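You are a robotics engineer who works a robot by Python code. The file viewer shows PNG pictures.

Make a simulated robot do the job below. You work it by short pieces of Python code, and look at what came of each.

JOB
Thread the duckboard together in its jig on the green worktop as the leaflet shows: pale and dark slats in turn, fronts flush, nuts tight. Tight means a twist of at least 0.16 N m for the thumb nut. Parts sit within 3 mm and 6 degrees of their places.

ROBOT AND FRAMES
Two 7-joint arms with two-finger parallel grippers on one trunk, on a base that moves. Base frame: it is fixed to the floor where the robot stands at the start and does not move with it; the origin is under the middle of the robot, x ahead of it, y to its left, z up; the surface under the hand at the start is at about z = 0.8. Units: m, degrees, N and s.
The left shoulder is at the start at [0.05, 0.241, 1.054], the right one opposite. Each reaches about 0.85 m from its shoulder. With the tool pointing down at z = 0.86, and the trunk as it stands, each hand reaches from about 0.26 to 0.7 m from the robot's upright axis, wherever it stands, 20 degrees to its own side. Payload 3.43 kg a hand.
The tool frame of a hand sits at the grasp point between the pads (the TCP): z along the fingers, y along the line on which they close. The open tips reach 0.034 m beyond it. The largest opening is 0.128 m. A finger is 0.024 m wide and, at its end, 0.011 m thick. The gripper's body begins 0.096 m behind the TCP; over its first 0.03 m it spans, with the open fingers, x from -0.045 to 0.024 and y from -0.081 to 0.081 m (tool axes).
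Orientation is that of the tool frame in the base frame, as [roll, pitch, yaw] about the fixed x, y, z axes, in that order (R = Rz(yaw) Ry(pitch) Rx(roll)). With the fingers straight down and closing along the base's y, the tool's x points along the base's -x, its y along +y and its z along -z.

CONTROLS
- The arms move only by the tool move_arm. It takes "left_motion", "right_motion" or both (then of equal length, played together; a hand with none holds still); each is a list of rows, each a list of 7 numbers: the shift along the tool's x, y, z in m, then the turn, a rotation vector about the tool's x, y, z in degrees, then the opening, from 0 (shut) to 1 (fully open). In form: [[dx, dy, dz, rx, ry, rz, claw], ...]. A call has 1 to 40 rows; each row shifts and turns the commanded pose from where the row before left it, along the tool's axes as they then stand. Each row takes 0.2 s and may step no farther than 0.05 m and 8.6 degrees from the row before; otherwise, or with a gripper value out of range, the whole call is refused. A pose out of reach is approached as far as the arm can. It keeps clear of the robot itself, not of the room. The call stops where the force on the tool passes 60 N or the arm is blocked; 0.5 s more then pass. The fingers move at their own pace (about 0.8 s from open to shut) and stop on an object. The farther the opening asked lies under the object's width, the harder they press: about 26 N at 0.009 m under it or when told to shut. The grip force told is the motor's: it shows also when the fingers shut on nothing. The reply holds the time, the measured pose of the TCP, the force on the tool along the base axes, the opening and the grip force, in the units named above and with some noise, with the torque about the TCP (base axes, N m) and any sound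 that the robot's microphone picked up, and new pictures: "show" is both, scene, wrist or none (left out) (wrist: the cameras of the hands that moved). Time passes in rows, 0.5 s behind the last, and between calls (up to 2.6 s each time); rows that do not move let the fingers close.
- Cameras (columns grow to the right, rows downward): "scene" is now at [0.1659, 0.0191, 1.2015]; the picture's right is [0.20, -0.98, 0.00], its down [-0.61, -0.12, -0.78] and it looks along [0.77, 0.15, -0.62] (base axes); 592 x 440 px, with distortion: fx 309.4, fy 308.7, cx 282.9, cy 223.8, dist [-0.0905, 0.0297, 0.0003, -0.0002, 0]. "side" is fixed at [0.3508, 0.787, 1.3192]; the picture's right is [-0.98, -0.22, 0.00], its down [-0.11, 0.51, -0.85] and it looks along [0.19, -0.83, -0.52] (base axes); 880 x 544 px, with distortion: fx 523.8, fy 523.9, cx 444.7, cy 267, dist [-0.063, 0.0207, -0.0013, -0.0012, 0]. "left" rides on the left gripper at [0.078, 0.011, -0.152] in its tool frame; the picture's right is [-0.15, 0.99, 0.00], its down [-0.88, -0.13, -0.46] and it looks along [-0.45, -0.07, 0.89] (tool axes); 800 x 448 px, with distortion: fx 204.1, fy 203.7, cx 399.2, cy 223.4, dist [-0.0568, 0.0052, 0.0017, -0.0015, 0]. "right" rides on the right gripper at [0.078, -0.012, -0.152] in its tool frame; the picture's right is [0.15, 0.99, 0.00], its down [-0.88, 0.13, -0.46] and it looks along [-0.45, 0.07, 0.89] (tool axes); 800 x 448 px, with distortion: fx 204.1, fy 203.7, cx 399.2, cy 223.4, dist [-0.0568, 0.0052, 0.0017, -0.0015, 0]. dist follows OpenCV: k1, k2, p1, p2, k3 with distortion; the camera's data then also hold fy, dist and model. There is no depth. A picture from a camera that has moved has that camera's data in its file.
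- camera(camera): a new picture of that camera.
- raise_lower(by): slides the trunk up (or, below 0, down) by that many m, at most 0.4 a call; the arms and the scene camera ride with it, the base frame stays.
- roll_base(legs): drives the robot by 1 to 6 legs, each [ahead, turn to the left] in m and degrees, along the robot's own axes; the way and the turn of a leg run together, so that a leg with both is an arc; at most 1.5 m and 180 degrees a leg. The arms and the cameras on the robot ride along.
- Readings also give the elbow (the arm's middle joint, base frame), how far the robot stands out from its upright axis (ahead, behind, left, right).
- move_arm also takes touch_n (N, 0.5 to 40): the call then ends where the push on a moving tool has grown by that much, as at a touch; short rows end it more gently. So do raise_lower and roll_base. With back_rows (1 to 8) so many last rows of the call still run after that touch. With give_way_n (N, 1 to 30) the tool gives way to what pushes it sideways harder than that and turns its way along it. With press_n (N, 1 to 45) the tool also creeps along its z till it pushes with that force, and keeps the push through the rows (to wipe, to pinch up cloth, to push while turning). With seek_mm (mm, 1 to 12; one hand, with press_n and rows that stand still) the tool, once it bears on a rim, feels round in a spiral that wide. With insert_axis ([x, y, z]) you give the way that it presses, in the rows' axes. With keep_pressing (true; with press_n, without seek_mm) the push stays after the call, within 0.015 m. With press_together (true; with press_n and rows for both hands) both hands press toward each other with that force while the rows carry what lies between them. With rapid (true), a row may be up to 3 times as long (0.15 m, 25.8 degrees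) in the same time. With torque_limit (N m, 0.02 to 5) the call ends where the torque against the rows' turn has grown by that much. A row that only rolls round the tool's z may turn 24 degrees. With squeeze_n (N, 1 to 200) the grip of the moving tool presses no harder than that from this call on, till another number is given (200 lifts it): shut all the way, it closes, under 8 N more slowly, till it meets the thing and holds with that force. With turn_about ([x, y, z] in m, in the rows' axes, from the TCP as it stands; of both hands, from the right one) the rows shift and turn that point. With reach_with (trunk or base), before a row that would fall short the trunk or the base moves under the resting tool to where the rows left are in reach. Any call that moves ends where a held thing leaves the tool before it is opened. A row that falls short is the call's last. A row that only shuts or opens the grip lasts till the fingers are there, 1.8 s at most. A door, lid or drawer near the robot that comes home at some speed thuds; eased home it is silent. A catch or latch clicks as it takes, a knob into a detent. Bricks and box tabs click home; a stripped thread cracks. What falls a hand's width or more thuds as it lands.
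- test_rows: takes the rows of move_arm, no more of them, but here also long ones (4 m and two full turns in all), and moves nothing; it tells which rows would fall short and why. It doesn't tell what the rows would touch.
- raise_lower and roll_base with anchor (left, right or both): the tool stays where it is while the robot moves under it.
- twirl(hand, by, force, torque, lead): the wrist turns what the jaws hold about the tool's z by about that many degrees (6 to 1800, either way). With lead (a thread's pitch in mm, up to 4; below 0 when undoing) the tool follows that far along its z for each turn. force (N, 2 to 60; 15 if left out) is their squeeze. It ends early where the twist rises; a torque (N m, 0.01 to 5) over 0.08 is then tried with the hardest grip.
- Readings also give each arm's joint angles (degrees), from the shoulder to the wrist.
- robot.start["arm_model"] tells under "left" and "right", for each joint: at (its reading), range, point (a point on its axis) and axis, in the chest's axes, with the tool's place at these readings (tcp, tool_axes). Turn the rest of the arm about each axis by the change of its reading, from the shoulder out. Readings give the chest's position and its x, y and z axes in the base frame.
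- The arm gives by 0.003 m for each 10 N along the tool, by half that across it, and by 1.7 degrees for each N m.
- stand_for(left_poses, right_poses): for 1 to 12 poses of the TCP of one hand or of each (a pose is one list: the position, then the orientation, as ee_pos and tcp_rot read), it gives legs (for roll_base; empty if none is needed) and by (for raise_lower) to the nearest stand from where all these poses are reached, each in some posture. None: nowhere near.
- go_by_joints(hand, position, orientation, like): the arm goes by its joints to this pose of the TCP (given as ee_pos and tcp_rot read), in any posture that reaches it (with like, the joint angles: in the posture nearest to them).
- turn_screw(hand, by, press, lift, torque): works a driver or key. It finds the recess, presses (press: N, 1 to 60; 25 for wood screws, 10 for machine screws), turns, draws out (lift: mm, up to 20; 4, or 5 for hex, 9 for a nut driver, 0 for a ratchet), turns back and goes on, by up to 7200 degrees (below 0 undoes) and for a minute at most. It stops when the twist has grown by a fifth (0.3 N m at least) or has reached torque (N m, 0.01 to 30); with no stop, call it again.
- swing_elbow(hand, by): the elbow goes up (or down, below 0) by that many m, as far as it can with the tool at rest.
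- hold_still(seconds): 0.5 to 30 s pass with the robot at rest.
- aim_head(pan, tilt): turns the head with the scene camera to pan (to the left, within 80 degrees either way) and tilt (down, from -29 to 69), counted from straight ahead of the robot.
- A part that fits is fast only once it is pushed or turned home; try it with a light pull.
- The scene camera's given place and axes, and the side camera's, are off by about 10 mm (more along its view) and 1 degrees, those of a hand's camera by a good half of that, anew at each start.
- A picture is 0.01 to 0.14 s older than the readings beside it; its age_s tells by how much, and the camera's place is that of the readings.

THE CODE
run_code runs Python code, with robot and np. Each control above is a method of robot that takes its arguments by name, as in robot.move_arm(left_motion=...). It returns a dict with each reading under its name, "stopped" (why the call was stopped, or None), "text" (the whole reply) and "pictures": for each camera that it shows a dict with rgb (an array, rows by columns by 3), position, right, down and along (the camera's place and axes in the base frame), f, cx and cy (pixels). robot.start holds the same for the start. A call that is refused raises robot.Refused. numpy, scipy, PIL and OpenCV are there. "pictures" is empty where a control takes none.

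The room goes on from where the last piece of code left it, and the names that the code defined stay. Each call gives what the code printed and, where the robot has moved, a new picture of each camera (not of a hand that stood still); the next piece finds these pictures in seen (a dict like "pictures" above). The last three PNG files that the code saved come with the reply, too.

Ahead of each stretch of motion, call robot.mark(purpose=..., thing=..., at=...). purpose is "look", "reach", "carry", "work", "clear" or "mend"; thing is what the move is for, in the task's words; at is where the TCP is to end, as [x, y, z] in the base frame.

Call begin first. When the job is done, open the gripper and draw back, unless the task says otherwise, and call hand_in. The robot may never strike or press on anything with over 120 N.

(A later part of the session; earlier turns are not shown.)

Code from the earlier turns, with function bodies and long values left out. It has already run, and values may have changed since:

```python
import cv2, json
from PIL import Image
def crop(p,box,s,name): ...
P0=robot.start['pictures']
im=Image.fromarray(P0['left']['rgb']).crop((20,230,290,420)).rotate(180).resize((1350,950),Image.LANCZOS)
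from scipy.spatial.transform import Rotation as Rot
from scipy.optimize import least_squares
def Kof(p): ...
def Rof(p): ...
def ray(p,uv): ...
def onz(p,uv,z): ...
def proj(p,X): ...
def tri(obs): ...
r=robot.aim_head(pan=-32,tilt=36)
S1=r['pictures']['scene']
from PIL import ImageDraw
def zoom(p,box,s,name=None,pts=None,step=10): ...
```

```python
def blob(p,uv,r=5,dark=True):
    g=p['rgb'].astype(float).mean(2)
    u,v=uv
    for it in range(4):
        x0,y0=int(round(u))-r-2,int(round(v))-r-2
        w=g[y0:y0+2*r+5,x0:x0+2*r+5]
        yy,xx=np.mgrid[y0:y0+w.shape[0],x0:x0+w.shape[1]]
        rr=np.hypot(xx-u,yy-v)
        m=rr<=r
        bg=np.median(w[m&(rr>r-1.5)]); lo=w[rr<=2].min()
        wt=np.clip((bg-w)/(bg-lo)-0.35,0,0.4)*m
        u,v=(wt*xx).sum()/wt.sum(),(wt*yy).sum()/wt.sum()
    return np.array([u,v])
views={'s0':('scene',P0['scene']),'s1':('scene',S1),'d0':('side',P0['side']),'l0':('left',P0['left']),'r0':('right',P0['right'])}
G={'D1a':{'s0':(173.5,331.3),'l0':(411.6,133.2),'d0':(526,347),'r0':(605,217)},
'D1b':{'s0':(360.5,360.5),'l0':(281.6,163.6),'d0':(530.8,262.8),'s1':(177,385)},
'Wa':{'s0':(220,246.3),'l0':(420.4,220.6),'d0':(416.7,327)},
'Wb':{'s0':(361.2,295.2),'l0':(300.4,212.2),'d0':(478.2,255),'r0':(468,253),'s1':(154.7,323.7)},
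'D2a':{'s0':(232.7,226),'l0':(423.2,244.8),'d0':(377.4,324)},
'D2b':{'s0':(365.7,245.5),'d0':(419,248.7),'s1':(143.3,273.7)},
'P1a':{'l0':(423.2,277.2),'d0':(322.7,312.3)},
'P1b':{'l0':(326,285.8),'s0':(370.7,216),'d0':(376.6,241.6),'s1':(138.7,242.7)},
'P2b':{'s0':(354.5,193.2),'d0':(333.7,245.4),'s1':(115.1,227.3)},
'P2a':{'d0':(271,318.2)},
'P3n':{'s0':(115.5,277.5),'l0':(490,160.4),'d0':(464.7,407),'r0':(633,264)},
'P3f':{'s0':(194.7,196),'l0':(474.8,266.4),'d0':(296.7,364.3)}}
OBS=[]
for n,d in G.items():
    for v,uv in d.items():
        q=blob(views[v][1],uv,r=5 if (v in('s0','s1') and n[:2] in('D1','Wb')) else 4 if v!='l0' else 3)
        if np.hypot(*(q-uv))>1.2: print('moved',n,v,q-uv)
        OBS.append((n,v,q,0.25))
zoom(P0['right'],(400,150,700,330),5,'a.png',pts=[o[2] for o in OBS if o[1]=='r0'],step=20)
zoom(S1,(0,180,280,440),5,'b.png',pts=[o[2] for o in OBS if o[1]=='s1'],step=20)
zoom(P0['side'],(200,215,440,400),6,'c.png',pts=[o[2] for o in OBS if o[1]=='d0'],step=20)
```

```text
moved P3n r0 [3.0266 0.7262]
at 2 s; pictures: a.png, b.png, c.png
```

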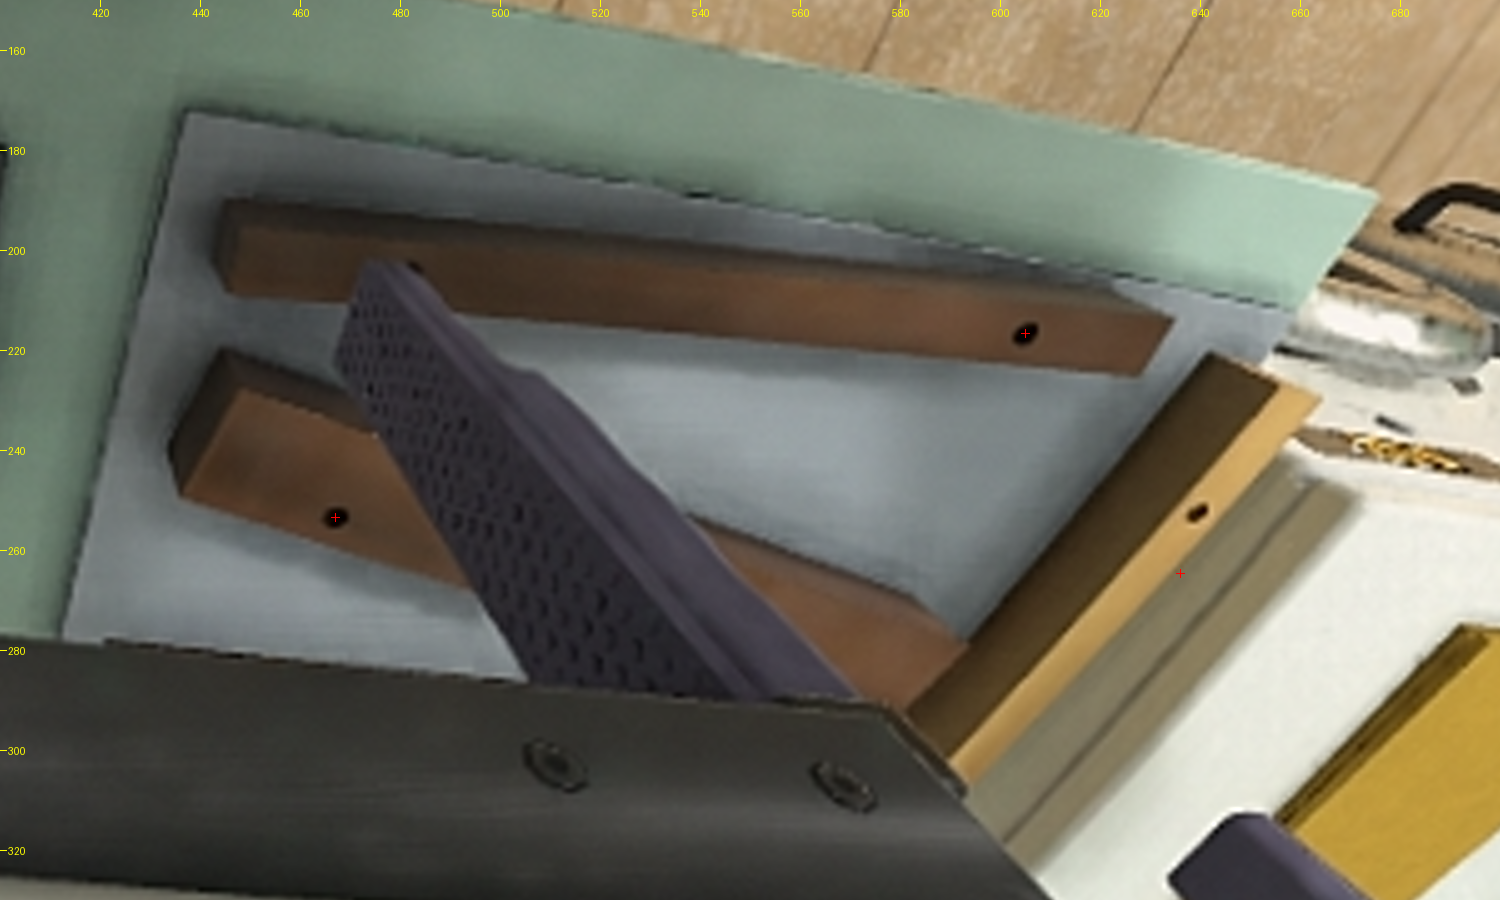

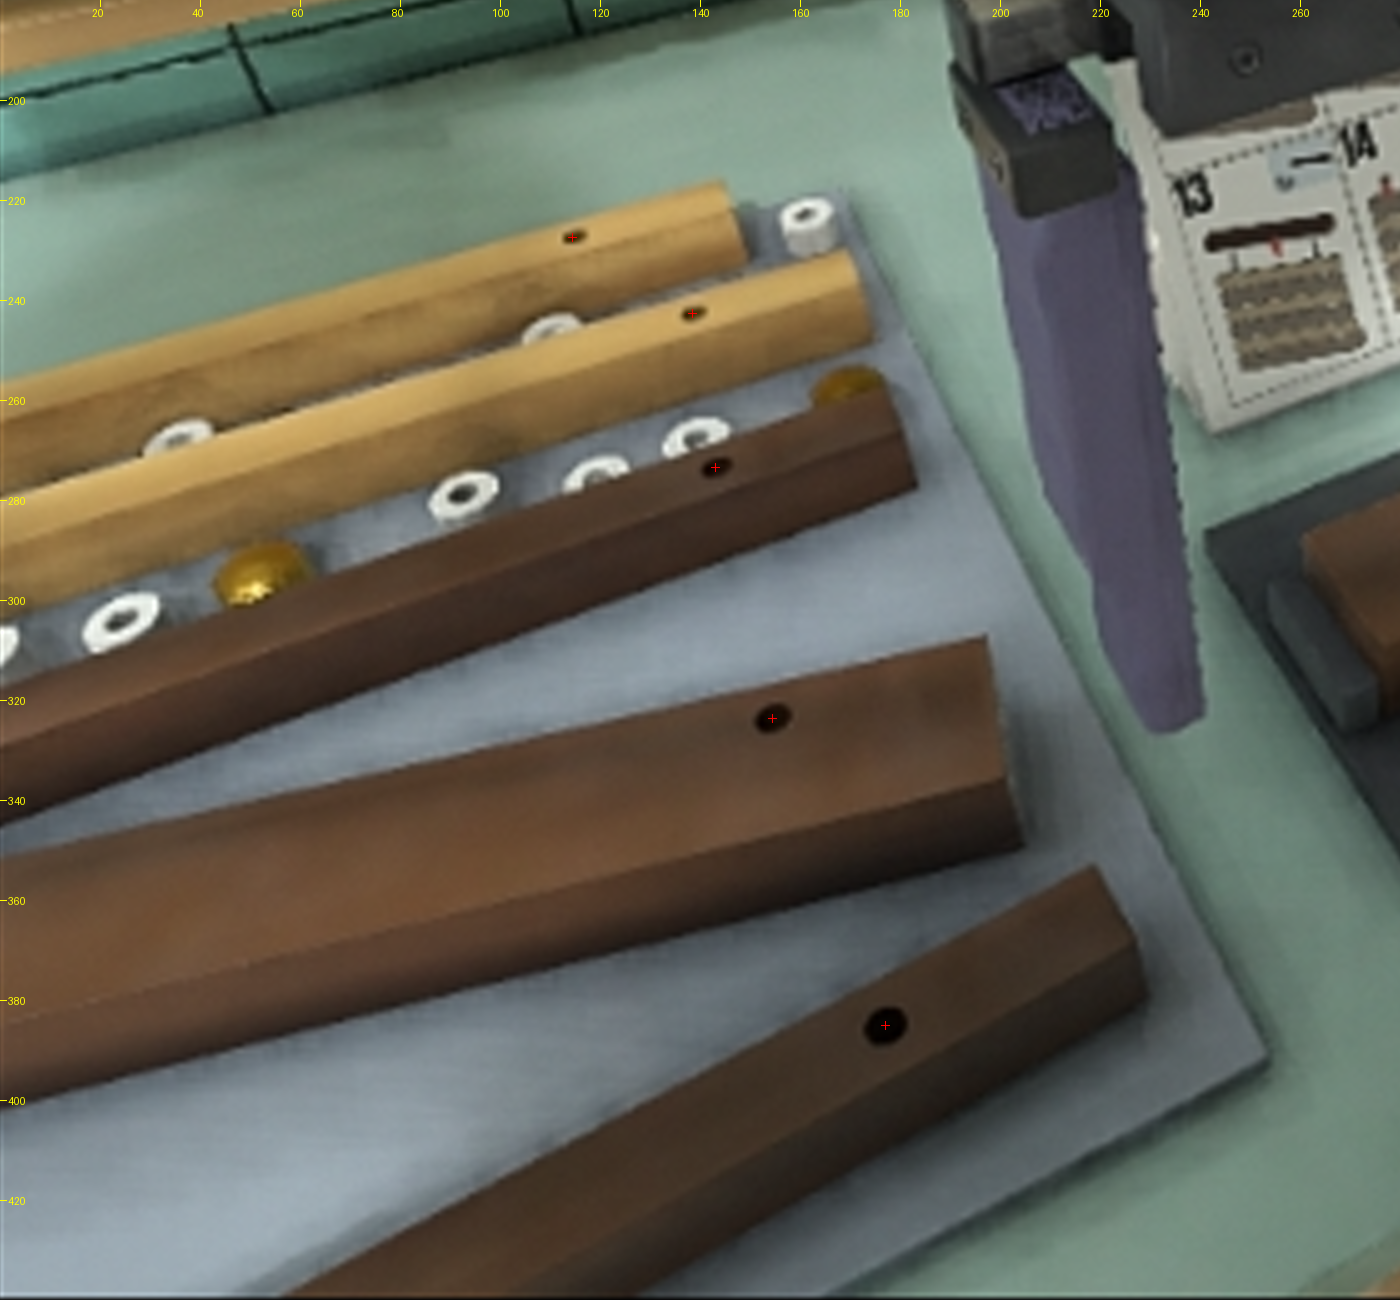

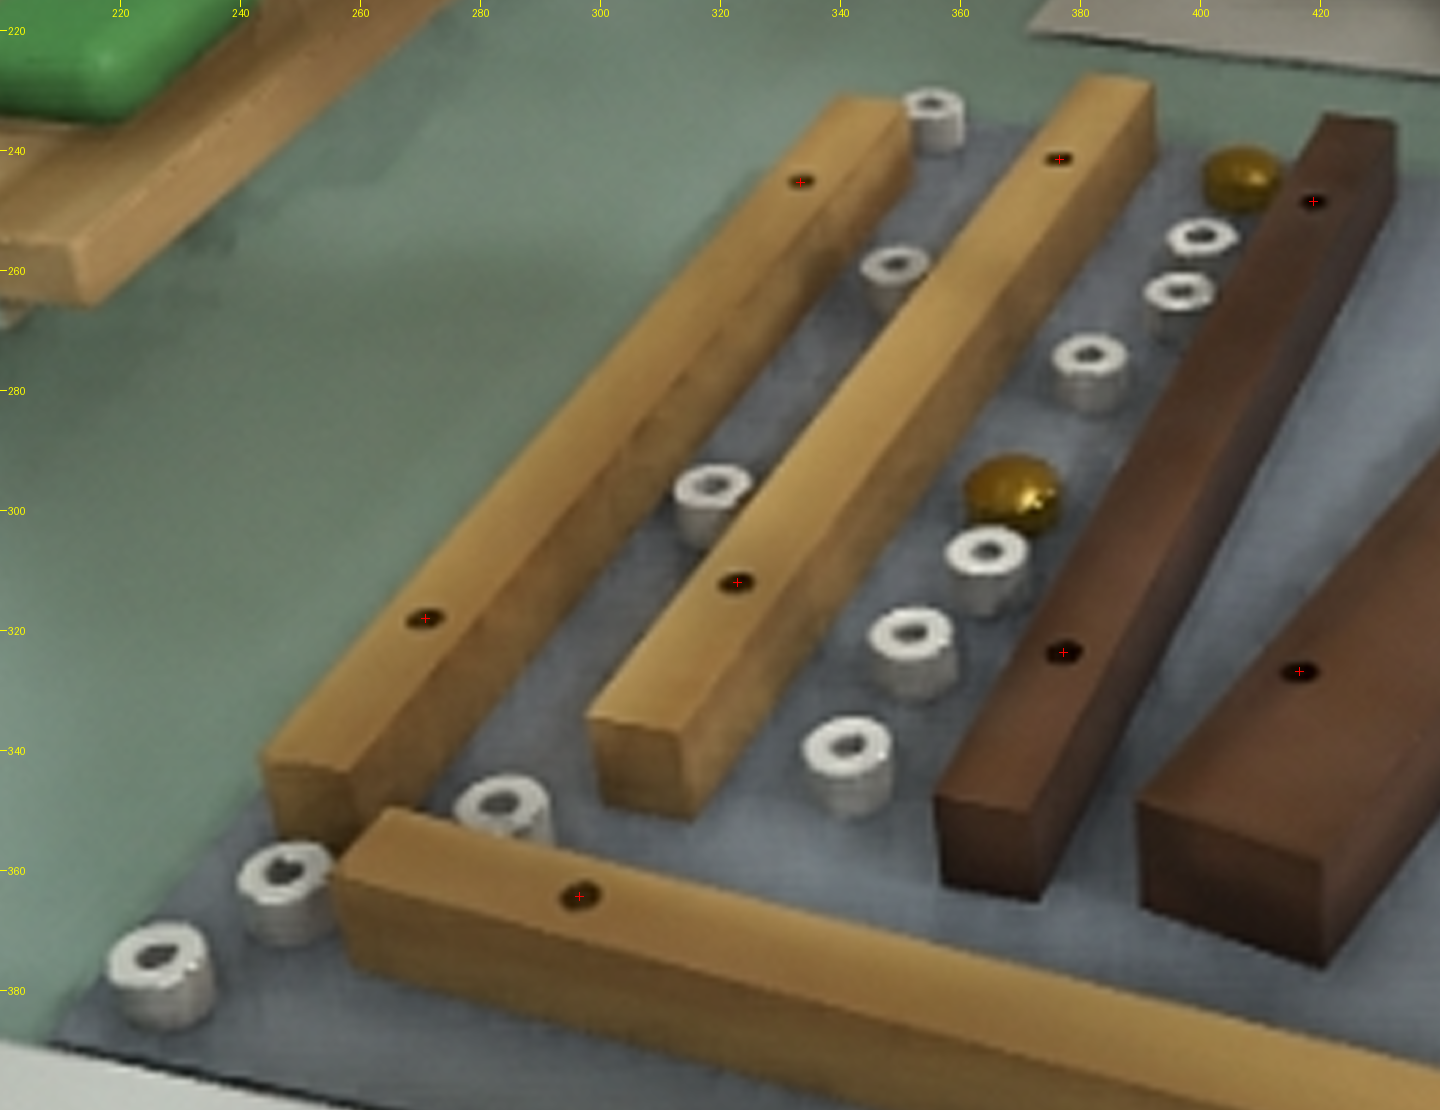

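```python
def pose(r,h): return np.array(r[h+'_ee_pos']),Rot.from_euler('xyz',r[h+'_tcp_rot'],degrees=True).as_matrix()
def tips(r,h):
    p,R=pose(r,h);o=r[h+'_opening']/2
    T=np.array([[sx*0.012,sy*(o+t),0.034] for sy in(-1,1) for t in(0,0.011) for sx in(-1,1)])
    return p+T@R.T
st=robot.start
T=np.r_[tips(st,'left'),tips(st,'right')]
def tile(ims,name,cols=3):
    w=max(i.width for i in ims);h=max(i.height for i in ims)
    W=Image.new('RGB',(w*min(cols,len(ims)),h*((len(ims)+cols-1)//cols)))
    for k,i in enumerate(ims): W.paste(i,((k%cols)*w,(k//cols)*h))
    W.save(name)
def around(p,X,hw=20,s=10,pts=None):
    c=proj(p,np.mean(np.reshape(X,(-1,3)),0))
    return zoom(p,(c[0]-hw,c[1]-hw,c[0]+hw,c[1]+hw),s,pts=proj(p,np.reshape(X if pts is None else pts,(-1,3))),step=5 if s>=8 else 10)
ims=[around(P0['left'],T[0:4]),around(P0['left'],T[4:8]),around(P0['right'],T[8:12]),around(P0['right'],T[12:16]),
around(P0['right'],T[0:4]),around(P0['right'],T[4:8]),around(P0['left'],T[12:16]),around(P0['side'],T[4:8]),
around(P0['scene'],T[0:4]),around(P0['scene'],T[4:8]),around(P0['scene'],T[12:16]),around(S1,T[8:12]),around(S1,T[12:16])]
tile(ims,'a.png',4)
```

```text
at 2 s; pictures: a.png
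```

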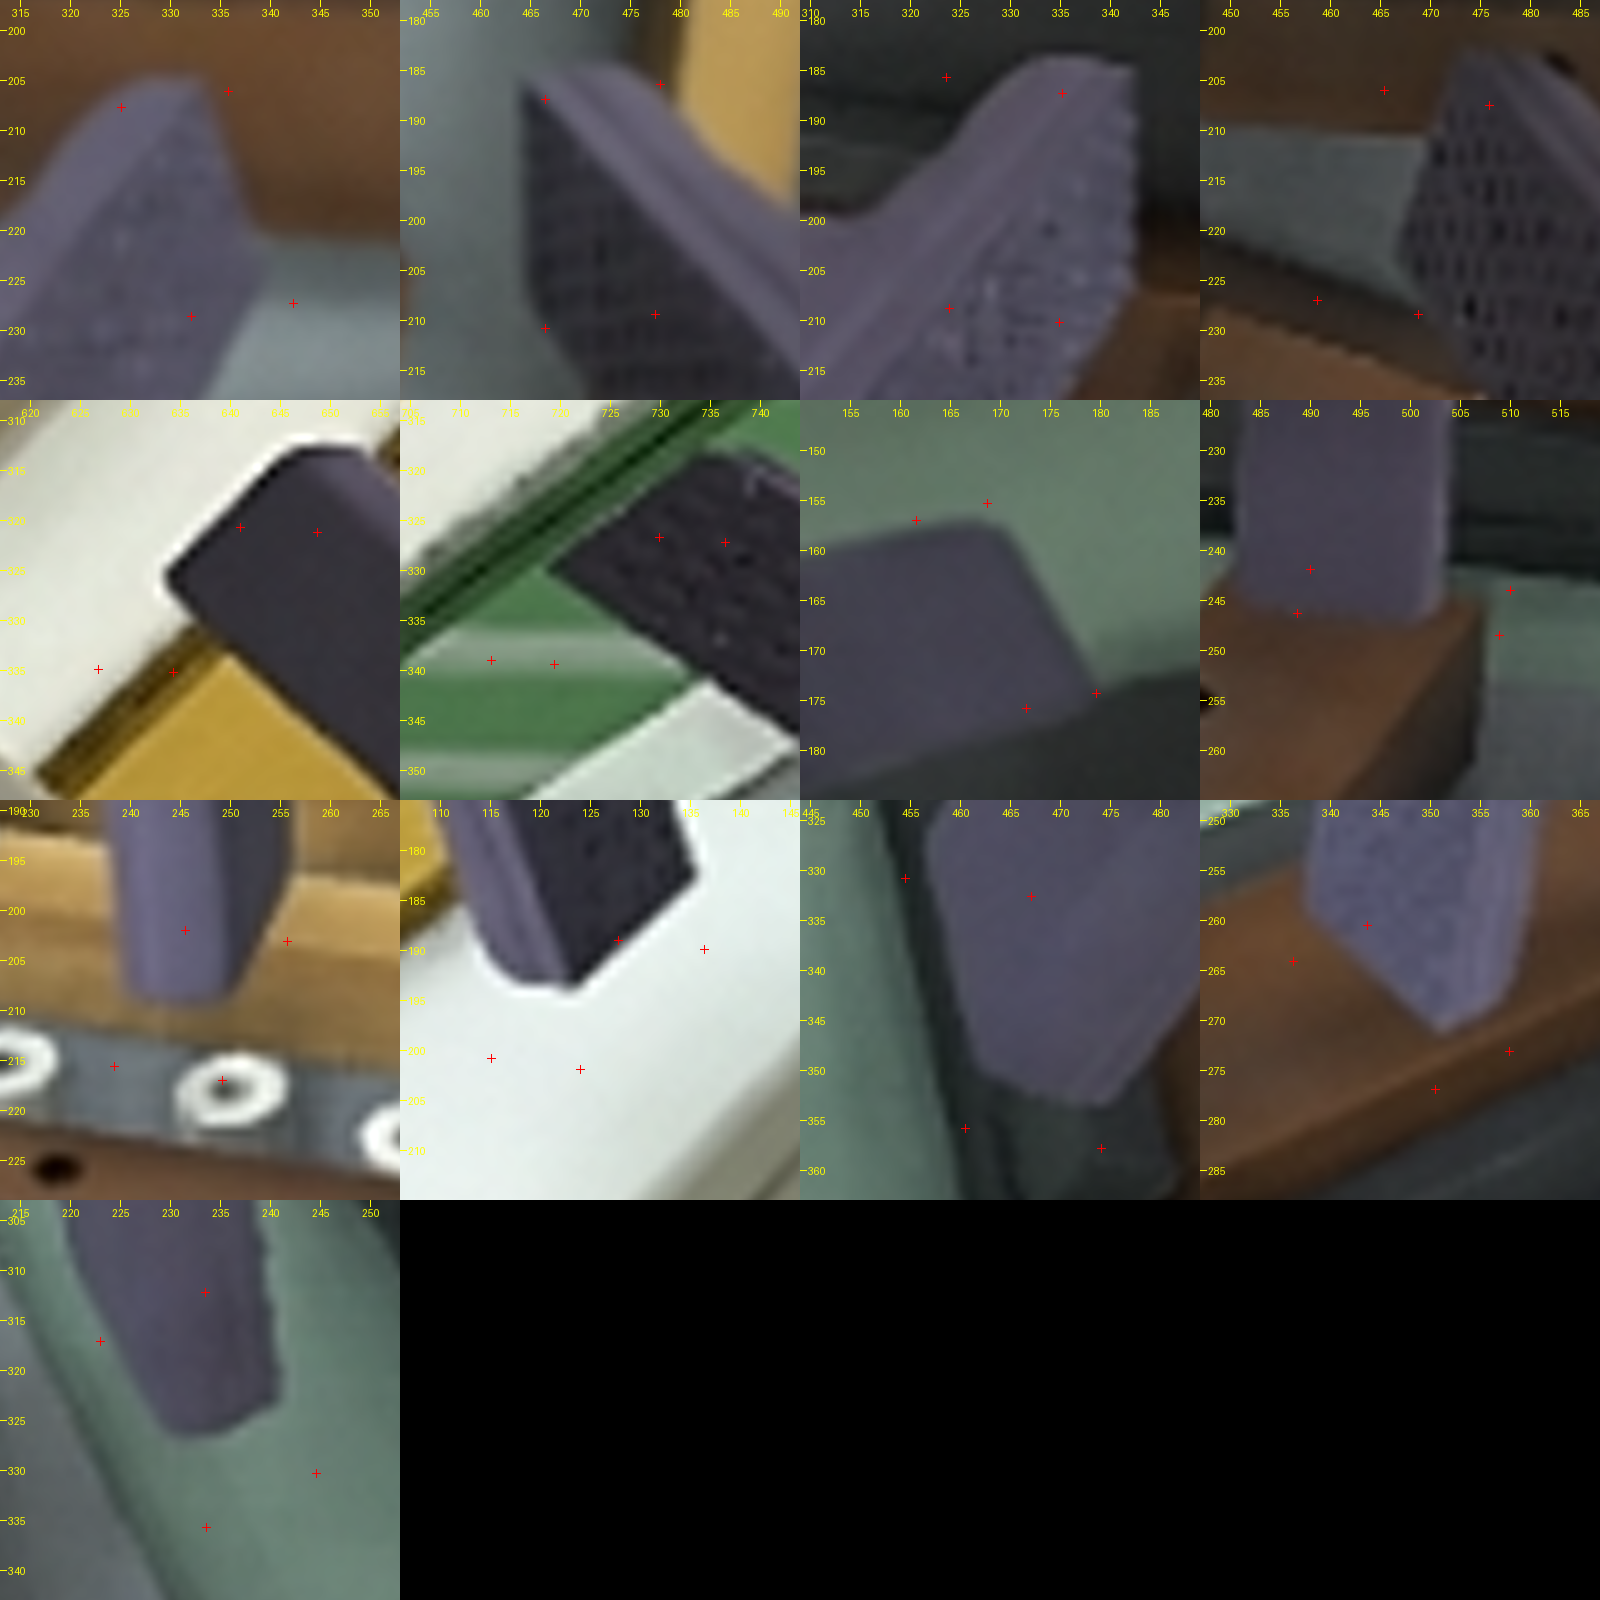

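```python
OBS=[o for o in OBS if not(o[0]=='P3n' and o[1]=='r0')]
OBS.append(('P3n','r0',blob(P0['right'],(639.6,252.5),3),0.25))
man={'d0':{'A1':(226.2,374.4),'A2':(247.3,360.3),'A3':(283.4,349),'A4':(318.5,296),'A5':(349.2,259),'A6':(355.2,232.3),'B1':(341.2,339.3),'B2':(351.7,320.4),'B3':(364.5,306.8),'B4':(381.5,274.2),'B5':(396.5,263.6),'B6':(400.2,254.3),'N1':(368.8,297),'N2':(407,244.7),'R1b':(519,208),'R2b':(529.2,169)},
's0':{'A1':(202.7,178.4),'A2':(213.5,182.6),'A3':(221.3,193.2),'A6':(394.3,207),'B1':(227.2,215.3),'B2':(250,218.2),'B3':(268.6,222.7),'B4':(321.8,228.5),'B6':(362,238),'N1':(288.3,225.5)},
'l0':{'B1':(437.4,256.3),'B2':(417.2,259.3),'B3':(400.2,259),'B4':(358.2,265.5),'B5':(339.5,262.3),'B6':(326,265),'N1':(385,260.5)},
's1':{'A6':(161.2,223),'B4':(92.6,279),'B3':(24.2,304.3),'B6':(139.3,267.8),'N1':(52.2,295),'R1b':(307,287),'R2b':(415.7,238)},
'r0':{'R1b':(352,215.3),'R2b':(208,196.6)}}
for v,d in man.items():
    for n,uv in d.items(): OBS.append((n,v,np.array(uv,float),0.4 if n[0] in 'AB' else 0.8))
# pad corner observations: (view, hand pose reading, hand, sx, sy, uv)
PAD=[('l0',st,'left',1,-1,(333.3,204.7)),('l0',st,'left',-1,-1,(339.5,224.5)),('l0',st,'left',1,1,(464,185.3)),('l0',st,'left',-1,1,(464.8,207.5)),
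('r0',st,'right',1,-1,(342.3,184.7)),('r0',st,'right',-1,-1,(342.8,207)),('r0',st,'right',1,1,(473,202)),('r0',st,'right',-1,1,(466.6,223)),
('r0',st,'left',1,1,(734,318)),('r0',st,'left',-1,1,(718.3,330)),('s0',st,'left',1,1,(123.3,194)),('s0',st,'left',-1,1,(135.7,182.7)),
('s1',st,'right',1,-1,(351.3,271.3)),('s1',st,'right',-1,-1,(337.6,259)),('s1',st,'right',1,1,(241,323))]
CAMS=['scene','side','left','right']
CAL={c:np.zeros(6) for c in CAMS}
def fix(p,cam,e=None):
    e=CAL[cam] if e is None else e
    R=Rof(p);R2=R@Rot.from_rotvec(e[:3]).as_matrix()
    q=dict(p);q['position']=np.array(p['position'])+R@e[3:];q['right'],q['down'],q['along']=R2.T
    return q
def fproj(p,R,o,X):
    c=(X-o)@R;x=c[:,0]/c[:,2];y=c[:,1]/c[:,2];k1,k2,p1,p2,k3=p['dist'];r2=x*x+y*y
    f=1+k1*r2+k2*r2**2+k3*r2**3
    return np.c_[p['f']*(x*f+2*p1*x*y+p2*(r2+2*x*x))+p['cx'],p['fy']*(y*f+p1*(r2+2*y*y)+2*p2*x*y)+p['cy']]
PT={}
def BA(extra=None,verbose=True,vs=(0.0008,0.0003)):
    names=sorted({o[0] for o in OBS}); vn=sorted({o[1] for o in OBS}|{q[0] for q in PAD})
    for n in names:
        if n not in PT:
            ob=[(fix(views[o[1]][1],views[o[1]][0]),o[2]) for o in OBS if o[0]==n]
            PT[n]=tri(ob)[0] if len(ob)>1 else onz(ob[0][0],ob[0][1],0.825)
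    ix={n:i for i,n in enumerate(names)}
    byv={v:(np.array([ix[o[0]] for o in OBS if o[1]==v],int),np.array([o[2] for o in OBS if o[1]==v]).reshape(-1,2),np.array([o[3] for o in OBS if o[1]==v])) for v in vn}
    R0={v:Rof(views[v][1]) for v in vn}
    padc=[(q[0],)+pose(q[1],q[2])+(q[1][q[2]+'_opening']/2,q[3],q[4],np.array(q[5])) for q in PAD]
    x0=np.r_[np.concatenate([CAL[c] for c in CAMS]),0.0115,0.034,np.zeros(6*len(vn)),np.concatenate([PT[n] for n in names])]
    X0=x0[26+6*len(vn):].reshape(-1,3).copy()
    def cams(x):
        C={}
        for k,v in enumerate(vn):
            c,p=views[v];e=x[6*CAMS.index(c):6*CAMS.index(c)+6]+x[26+6*k:32+6*k]
            C[v]=(R0[v]@Rot.from_rotvec(e[:3]).as_matrix(),p['position']+R0[v]@e[3:])
        return C
    def res(x,split=False):
        X=x[26+6*len(vn):].reshape(-1,3);C=cams(x);out=[];rs={}
        for v in vn:
            i,uv,s=byv[v]
            if len(i):
                e=fproj(views[v][1],*C[v],X[i])-uv;rs[v]=(i,e);out.append((e/s[:,None]).ravel())
        pr=[]
        for v,p,R,o,sx,sy,uv in padc:
            e=fproj(views[v][1],*C[v],(p+R@np.array([sx*x[24],sy*o,x[25]]))[None])[0]-uv;pr.append(e);out.append(e/0.7)
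        if split: return rs,np.array(pr)
        for k,c in enumerate(CAMS):
            s=1 if k<2 else 0.6
            out.append(x[6*k:6*k+6]/(np.array([0.015,0.015,0.015,0.008,0.008,0.014])*s))
        out.append([(x[24]-0.0115)/0.001,(x[25]-0.034)/0.0005])
        for k,v in enumerate(vn):
            out.append(x[26+6*k:32+6*k]/(np.repeat(vs,3)*(0.01 if views[v][0]=='side' else 1)))
        out.append(((X-X0)/1.0).ravel())
        if extra: out.append(extra({n:X[i] for n,i in ix.items()}))
        return np.concatenate(out)
    s=least_squares(res,x0,loss='soft_l1',f_scale=2,x_scale=0.001)
    x=s.x
    for k,c in enumerate(CAMS): CAL[c]=x[6*k:6*k+6]
    for n,i in ix.items(): PT[n]=x[26+6*len(vn):].reshape(-1,3)[i]
    global VE
    VE={v:x[26+6*k:32+6*k] for k,v in enumerate(vn)}
    rs,pr=res(x,True)
    if verbose:
        cov=np.linalg.inv(s.jac.T@s.jac);sd=np.sqrt(np.diag(cov))
        for k,c in enumerate(CAMS): print(c,np.degrees(CAL[c][:3]).round(2),(CAL[c][3:]*1000).round(1),'sd',np.degrees(sd[6*k:6*k+3]).round(2),(sd[6*k+3:6*k+6]*1000).round(1))
        print('pad',x[24:26],'rms',pr.std().round(2))
        for v,(i,e) in rs.items(): print(v,len(i),'rms',e.std().round(2),np.degrees(VE[v][:3]).round(2),(VE[v][3:]*1e3).round(1),[(names[j],q.round(1)) for j,q in zip(i,e) if np.hypot(*q)>1])
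def extra(X):
    o=[]
    def same(ns,s=0.0002):
        z=np.array([X[n][2] for n in ns if n in X]); o.extend((z-z.mean())/s)
    same(['D1a','D1b','D2a','D2b','P1a','P1b','P2a','P2b','P3n','P3f']);same(['Wa','Wb']);same(['R1b','R2b']);same(['N1','N2'])
    same([a+str(i) for a in 'AB' for i in range(1,7)])
    L=np.array([np.linalg.norm(X[a]-X[b]) for a,b in[('D1a','D1b'),('D2a','D2b'),('P1a','P1b'),('P2a','P2b'),('P3n','P3f'),('Wa','Wb'),('R1b','R2b')]])
    o.extend((L-L.mean())/0.0002)
    return np.array(o)
BA(extra)
for n in sorted(PT): print(n,PT[n])
print(np.linalg.norm(PT['D1a']-PT['D1b']))
```

```text
scene [-0.11 -0.58 -0.62] [3.3 6.3 4.4] sd [0.1  0.12 0.07] [0.8 0.8 0.6]
side [-0.03  0.48 -0.39] [ 1.6  1.7 -9.2] sd [0.08 0.1  0.08] [1.7 1.4 2.3]
left [-0.21 -0.41  0.27] [ 4.   1.8 -0.5] sd [0.13 0.16 0.1 ] [0.8 0.7 0.8]
right [-0.86 -0.27  0.8 ] [-6.7  0.6 -1.5] sd [0.19 0.12 0.09] [0.7 0.9 0.9]
pad [0.0115 0.034 ] rms 0.5
d0 28 rms 0.11 [-0.  0. -0.] [ 0.  0. -0.] []
l0 16 rms 0.17 [-0. -0.  0.] [ 0.  0. -0.] []
r0 5 rms 0.23 [-0.01 -0.    0.01] [-0.  0. -0.] []
s0 20 rms 0.12 [ 0.01  0.   -0.01] [ 0.  -0.1 -0.1] []
s1 12 rms 0.21 [-0.01 -0.01  0.01] [-0.   0.1  0.1] []
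A1 [0.7518 0.3364 0.8206]
A2 [0.7384 0.3031 0.8206]
A3 [0.6995 0.2684 0.8206]
A4 [0.706  0.1284 0.8206]
A5 [0.7005 0.0003 0.8206]
A6 [ 0.728  -0.1048  0.8206]
B1 [0.6254 0.2275 0.8206]
B2 [0.6266 0.1799 0.8206]
B3 [0.6196 0.1404 0.8206]
B4 [0.6242 0.0376 0.8206]
B5 [ 0.6086 -0.0041  0.8206]
B6 [ 0.6117 -0.0386  0.8206]
D1a [0.3525 0.2012 0.836 ]
D1b [ 0.3642 -0.0386  0.836 ]
D2a [0.5777 0.1975 0.836 ]
D2b [ 0.5755 -0.0425  0.836 ]
N1 [0.6258 0.1028 0.8143]
N2 [ 0.6129 -0.0897  0.8143]
P1a [0.6699 0.1887 0.836 ]
P1b [ 0.6628 -0.0513  0.836 ]
P2a [0.7416 0.2222 0.836 ]
P2b [ 0.738  -0.0178  0.8359]
P3f [0.6561 0.3099 0.836 ]
P3n [0.4173 0.3346 0.836 ]
R1b [ 0.4071 -0.2525  0.8453]
R2b [ 0.4026 -0.4925  0.8453]
Wa [0.5158 0.1976 0.8409]
Wb [ 0.4614 -0.0362  0.8409]
0.240082867006893
at 2 s; pictures: none, as the robot has not moved
```

```python
def V(v): return fix(views[v][1],views[v][0],CAL[views[v][0]]+VE.get(v,0))
d0,s0,s1,l0,r0=[V(v) for v in('d0','s0','s1','l0','r0')]
def zat(p,uv,xy):
    d=ray(p,uv);o=p['position'];t=np.dot(np.array(xy[:2])-o[:2],d[:2])/np.dot(d[:2],d[:2]);return o+t*d
for nm,z,tp,bt in[('P1',0.836,[(297.8,333.8),(313.5,336.3)],[(300.3,348.8),(315.8,351.3)]),('D2',0.836,[(355.8,347.2),(371.7,349.7)],[(357.2,362.5),(373.3,365)]),('W',0.8409,[(389.5,348.3),(420.3,357.8)],[(390.3,366.2),(420.8,376.3)])]:
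    T=onz(d0,tp,z);print(nm,T,np.linalg.norm(T[0]-T[1]),[zat(d0,b,t)[2] for b,t in zip(bt,T)])
def ortho(p,z,xr,yr,s=2000):
    xs=np.arange(xr[1],xr[0],-1/s);ys=np.arange(yr[1],yr[0],-1/s)
    X,Y=np.meshgrid(xs,ys,indexing='ij')
    uv=fproj(p,Rof(p),p['position'],np.c_[X.ravel(),Y.ravel(),np.full(X.size,z)]).reshape(X.shape+(2,)).astype(np.float32)
    im=Image.fromarray(cv2.remap(p['rgb'],uv[...,0],uv[...,1],cv2.INTER_CUBIC));d=ImageDraw.Draw(im)
    stp=0.05 if s<3000 else 0.01
    for x in np.arange(np.ceil(xr[0]/stp)*stp,xr[1],stp): d.line([(0,(xr[1]-x)*s),(8,(xr[1]-x)*s)],fill='red');d.text((10,(xr[1]-x)*s-5),'%.2f'%x,fill='red')
    for y in np.arange(np.ceil(yr[0]/stp)*stp,yr[1],stp): d.line([((yr[1]-y)*s,0),((yr[1]-y)*s,8)],fill='red');d.text(((yr[1]-y)*s-10,10),'%.2f'%y,fill='red')
    return im
ortho(d0,0.836,(0.28,0.82),(-0.18,0.42),2400).save('a.png')
ortho(s0,0.836,(0.28,0.82),(-0.18,0.42),2400).save('b.png')
ortho(r0,0.8453,(0.3,0.55),(-0.6,-0.14),3000).save('c.png')
```

```text
P1 [[0.6841 0.2478 0.836 ]
 [0.6591 0.2478 0.836 ]] 0.025057132263583817 [np.float64(0.8073038375275281), np.float64(0.8073554045544179)]
D2 [[0.5899 0.2567 0.836 ]
 [0.566  0.2567 0.836 ]] 0.023888477044763858 [np.float64(0.8071510545596605), np.float64(0.8071117662224108)]
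W [[0.5404 0.2535 0.8409]
 [0.493  0.2632 0.8409]] 0.04834502666862127 [np.float64(0.8073758699621681), np.float64(0.8064821966104083)]
at 2 s; pictures: a.png, b.png, c.png
```

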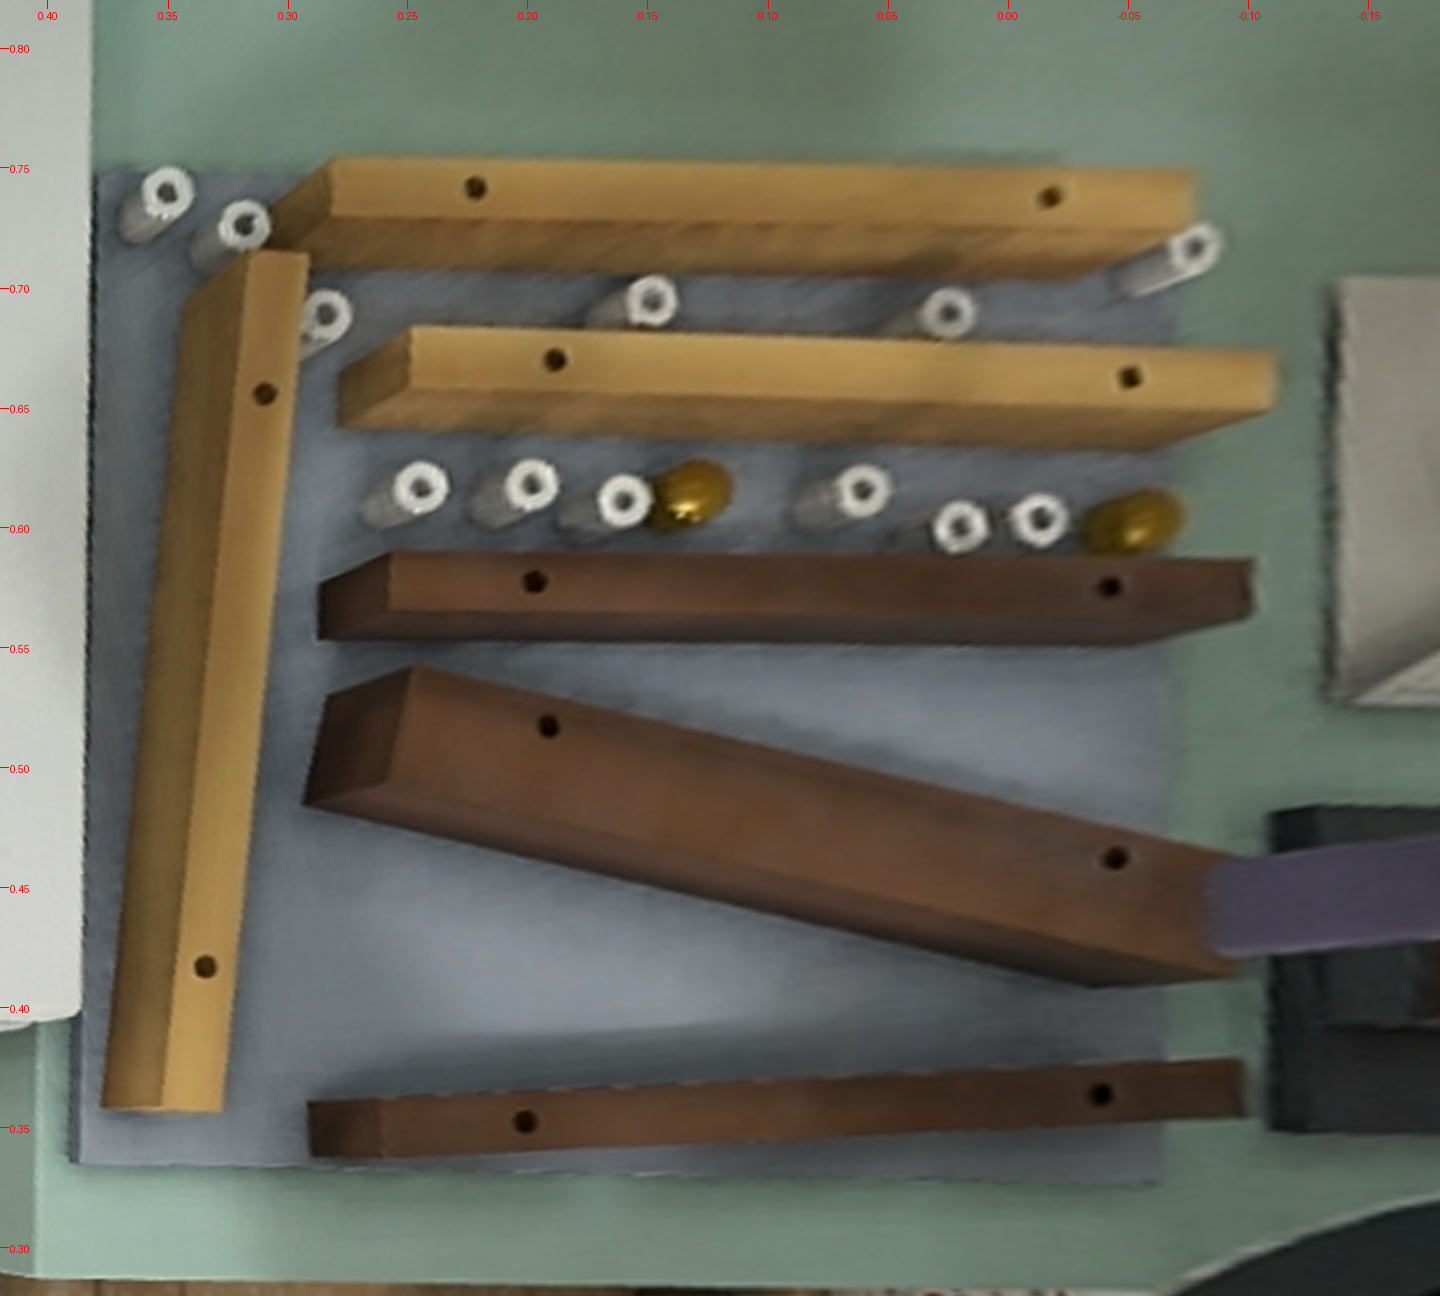

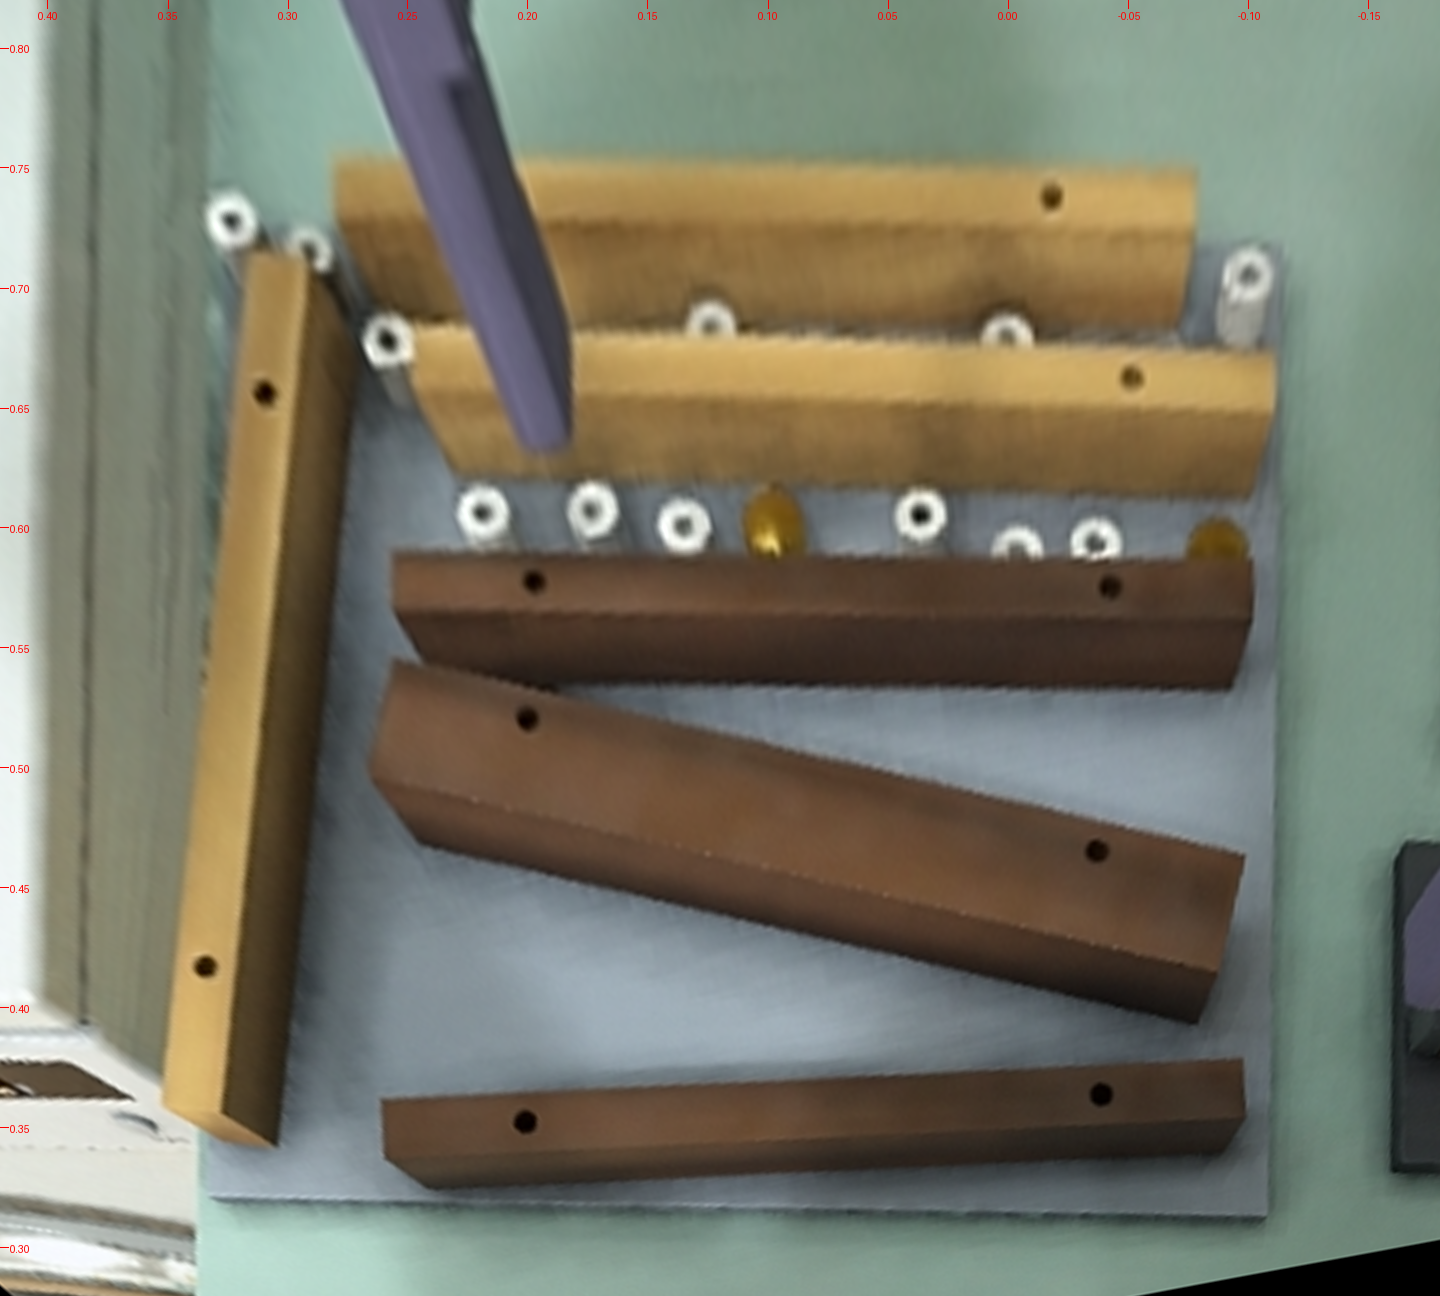

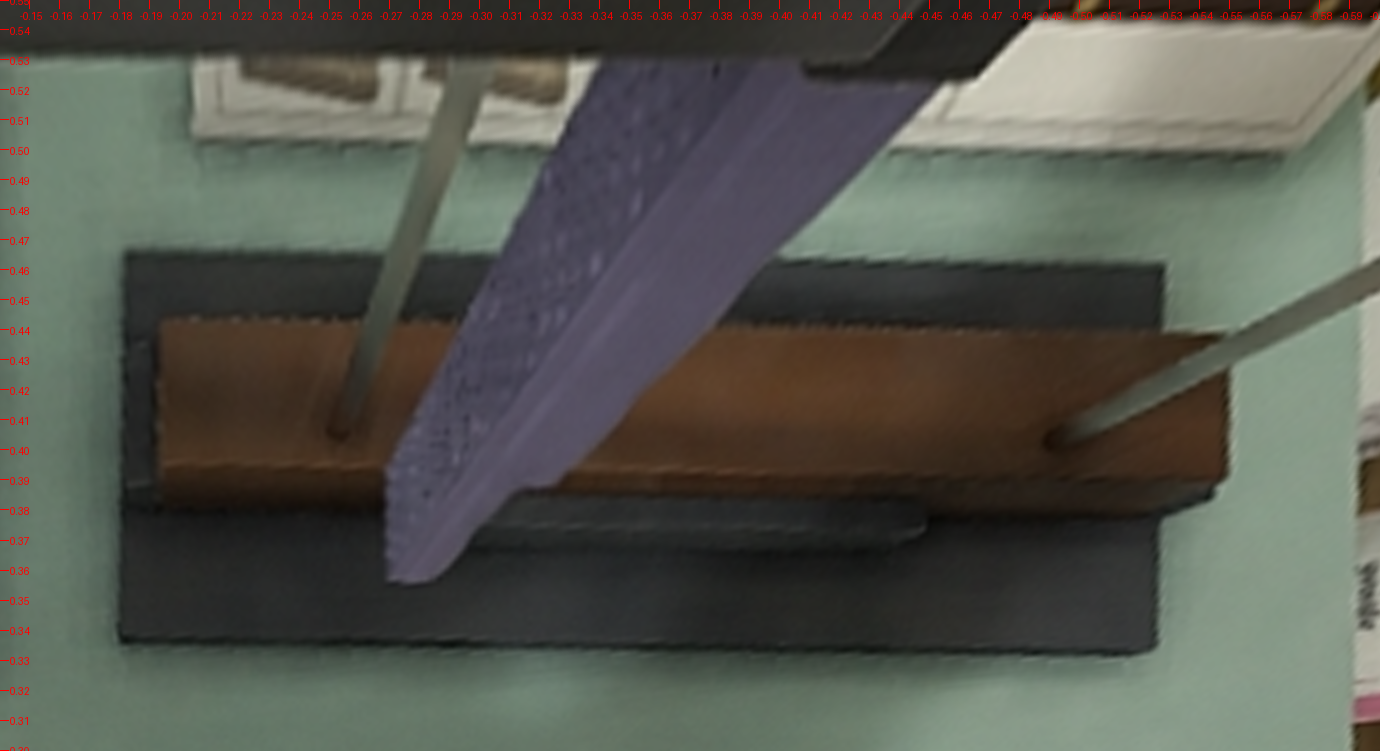

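```python
zoom(P0['scene'],(0,0,592,240),2.6,'a.png',step=20)
zoom(P0['side'],(0,0,560,480),2.6,'b.png',step=20)
zoom(P0['left'],(0,120,300,420),4.5,'c.png',step=20)
```

```text
at 2 s; pictures: a.png, b.png, c.png
```

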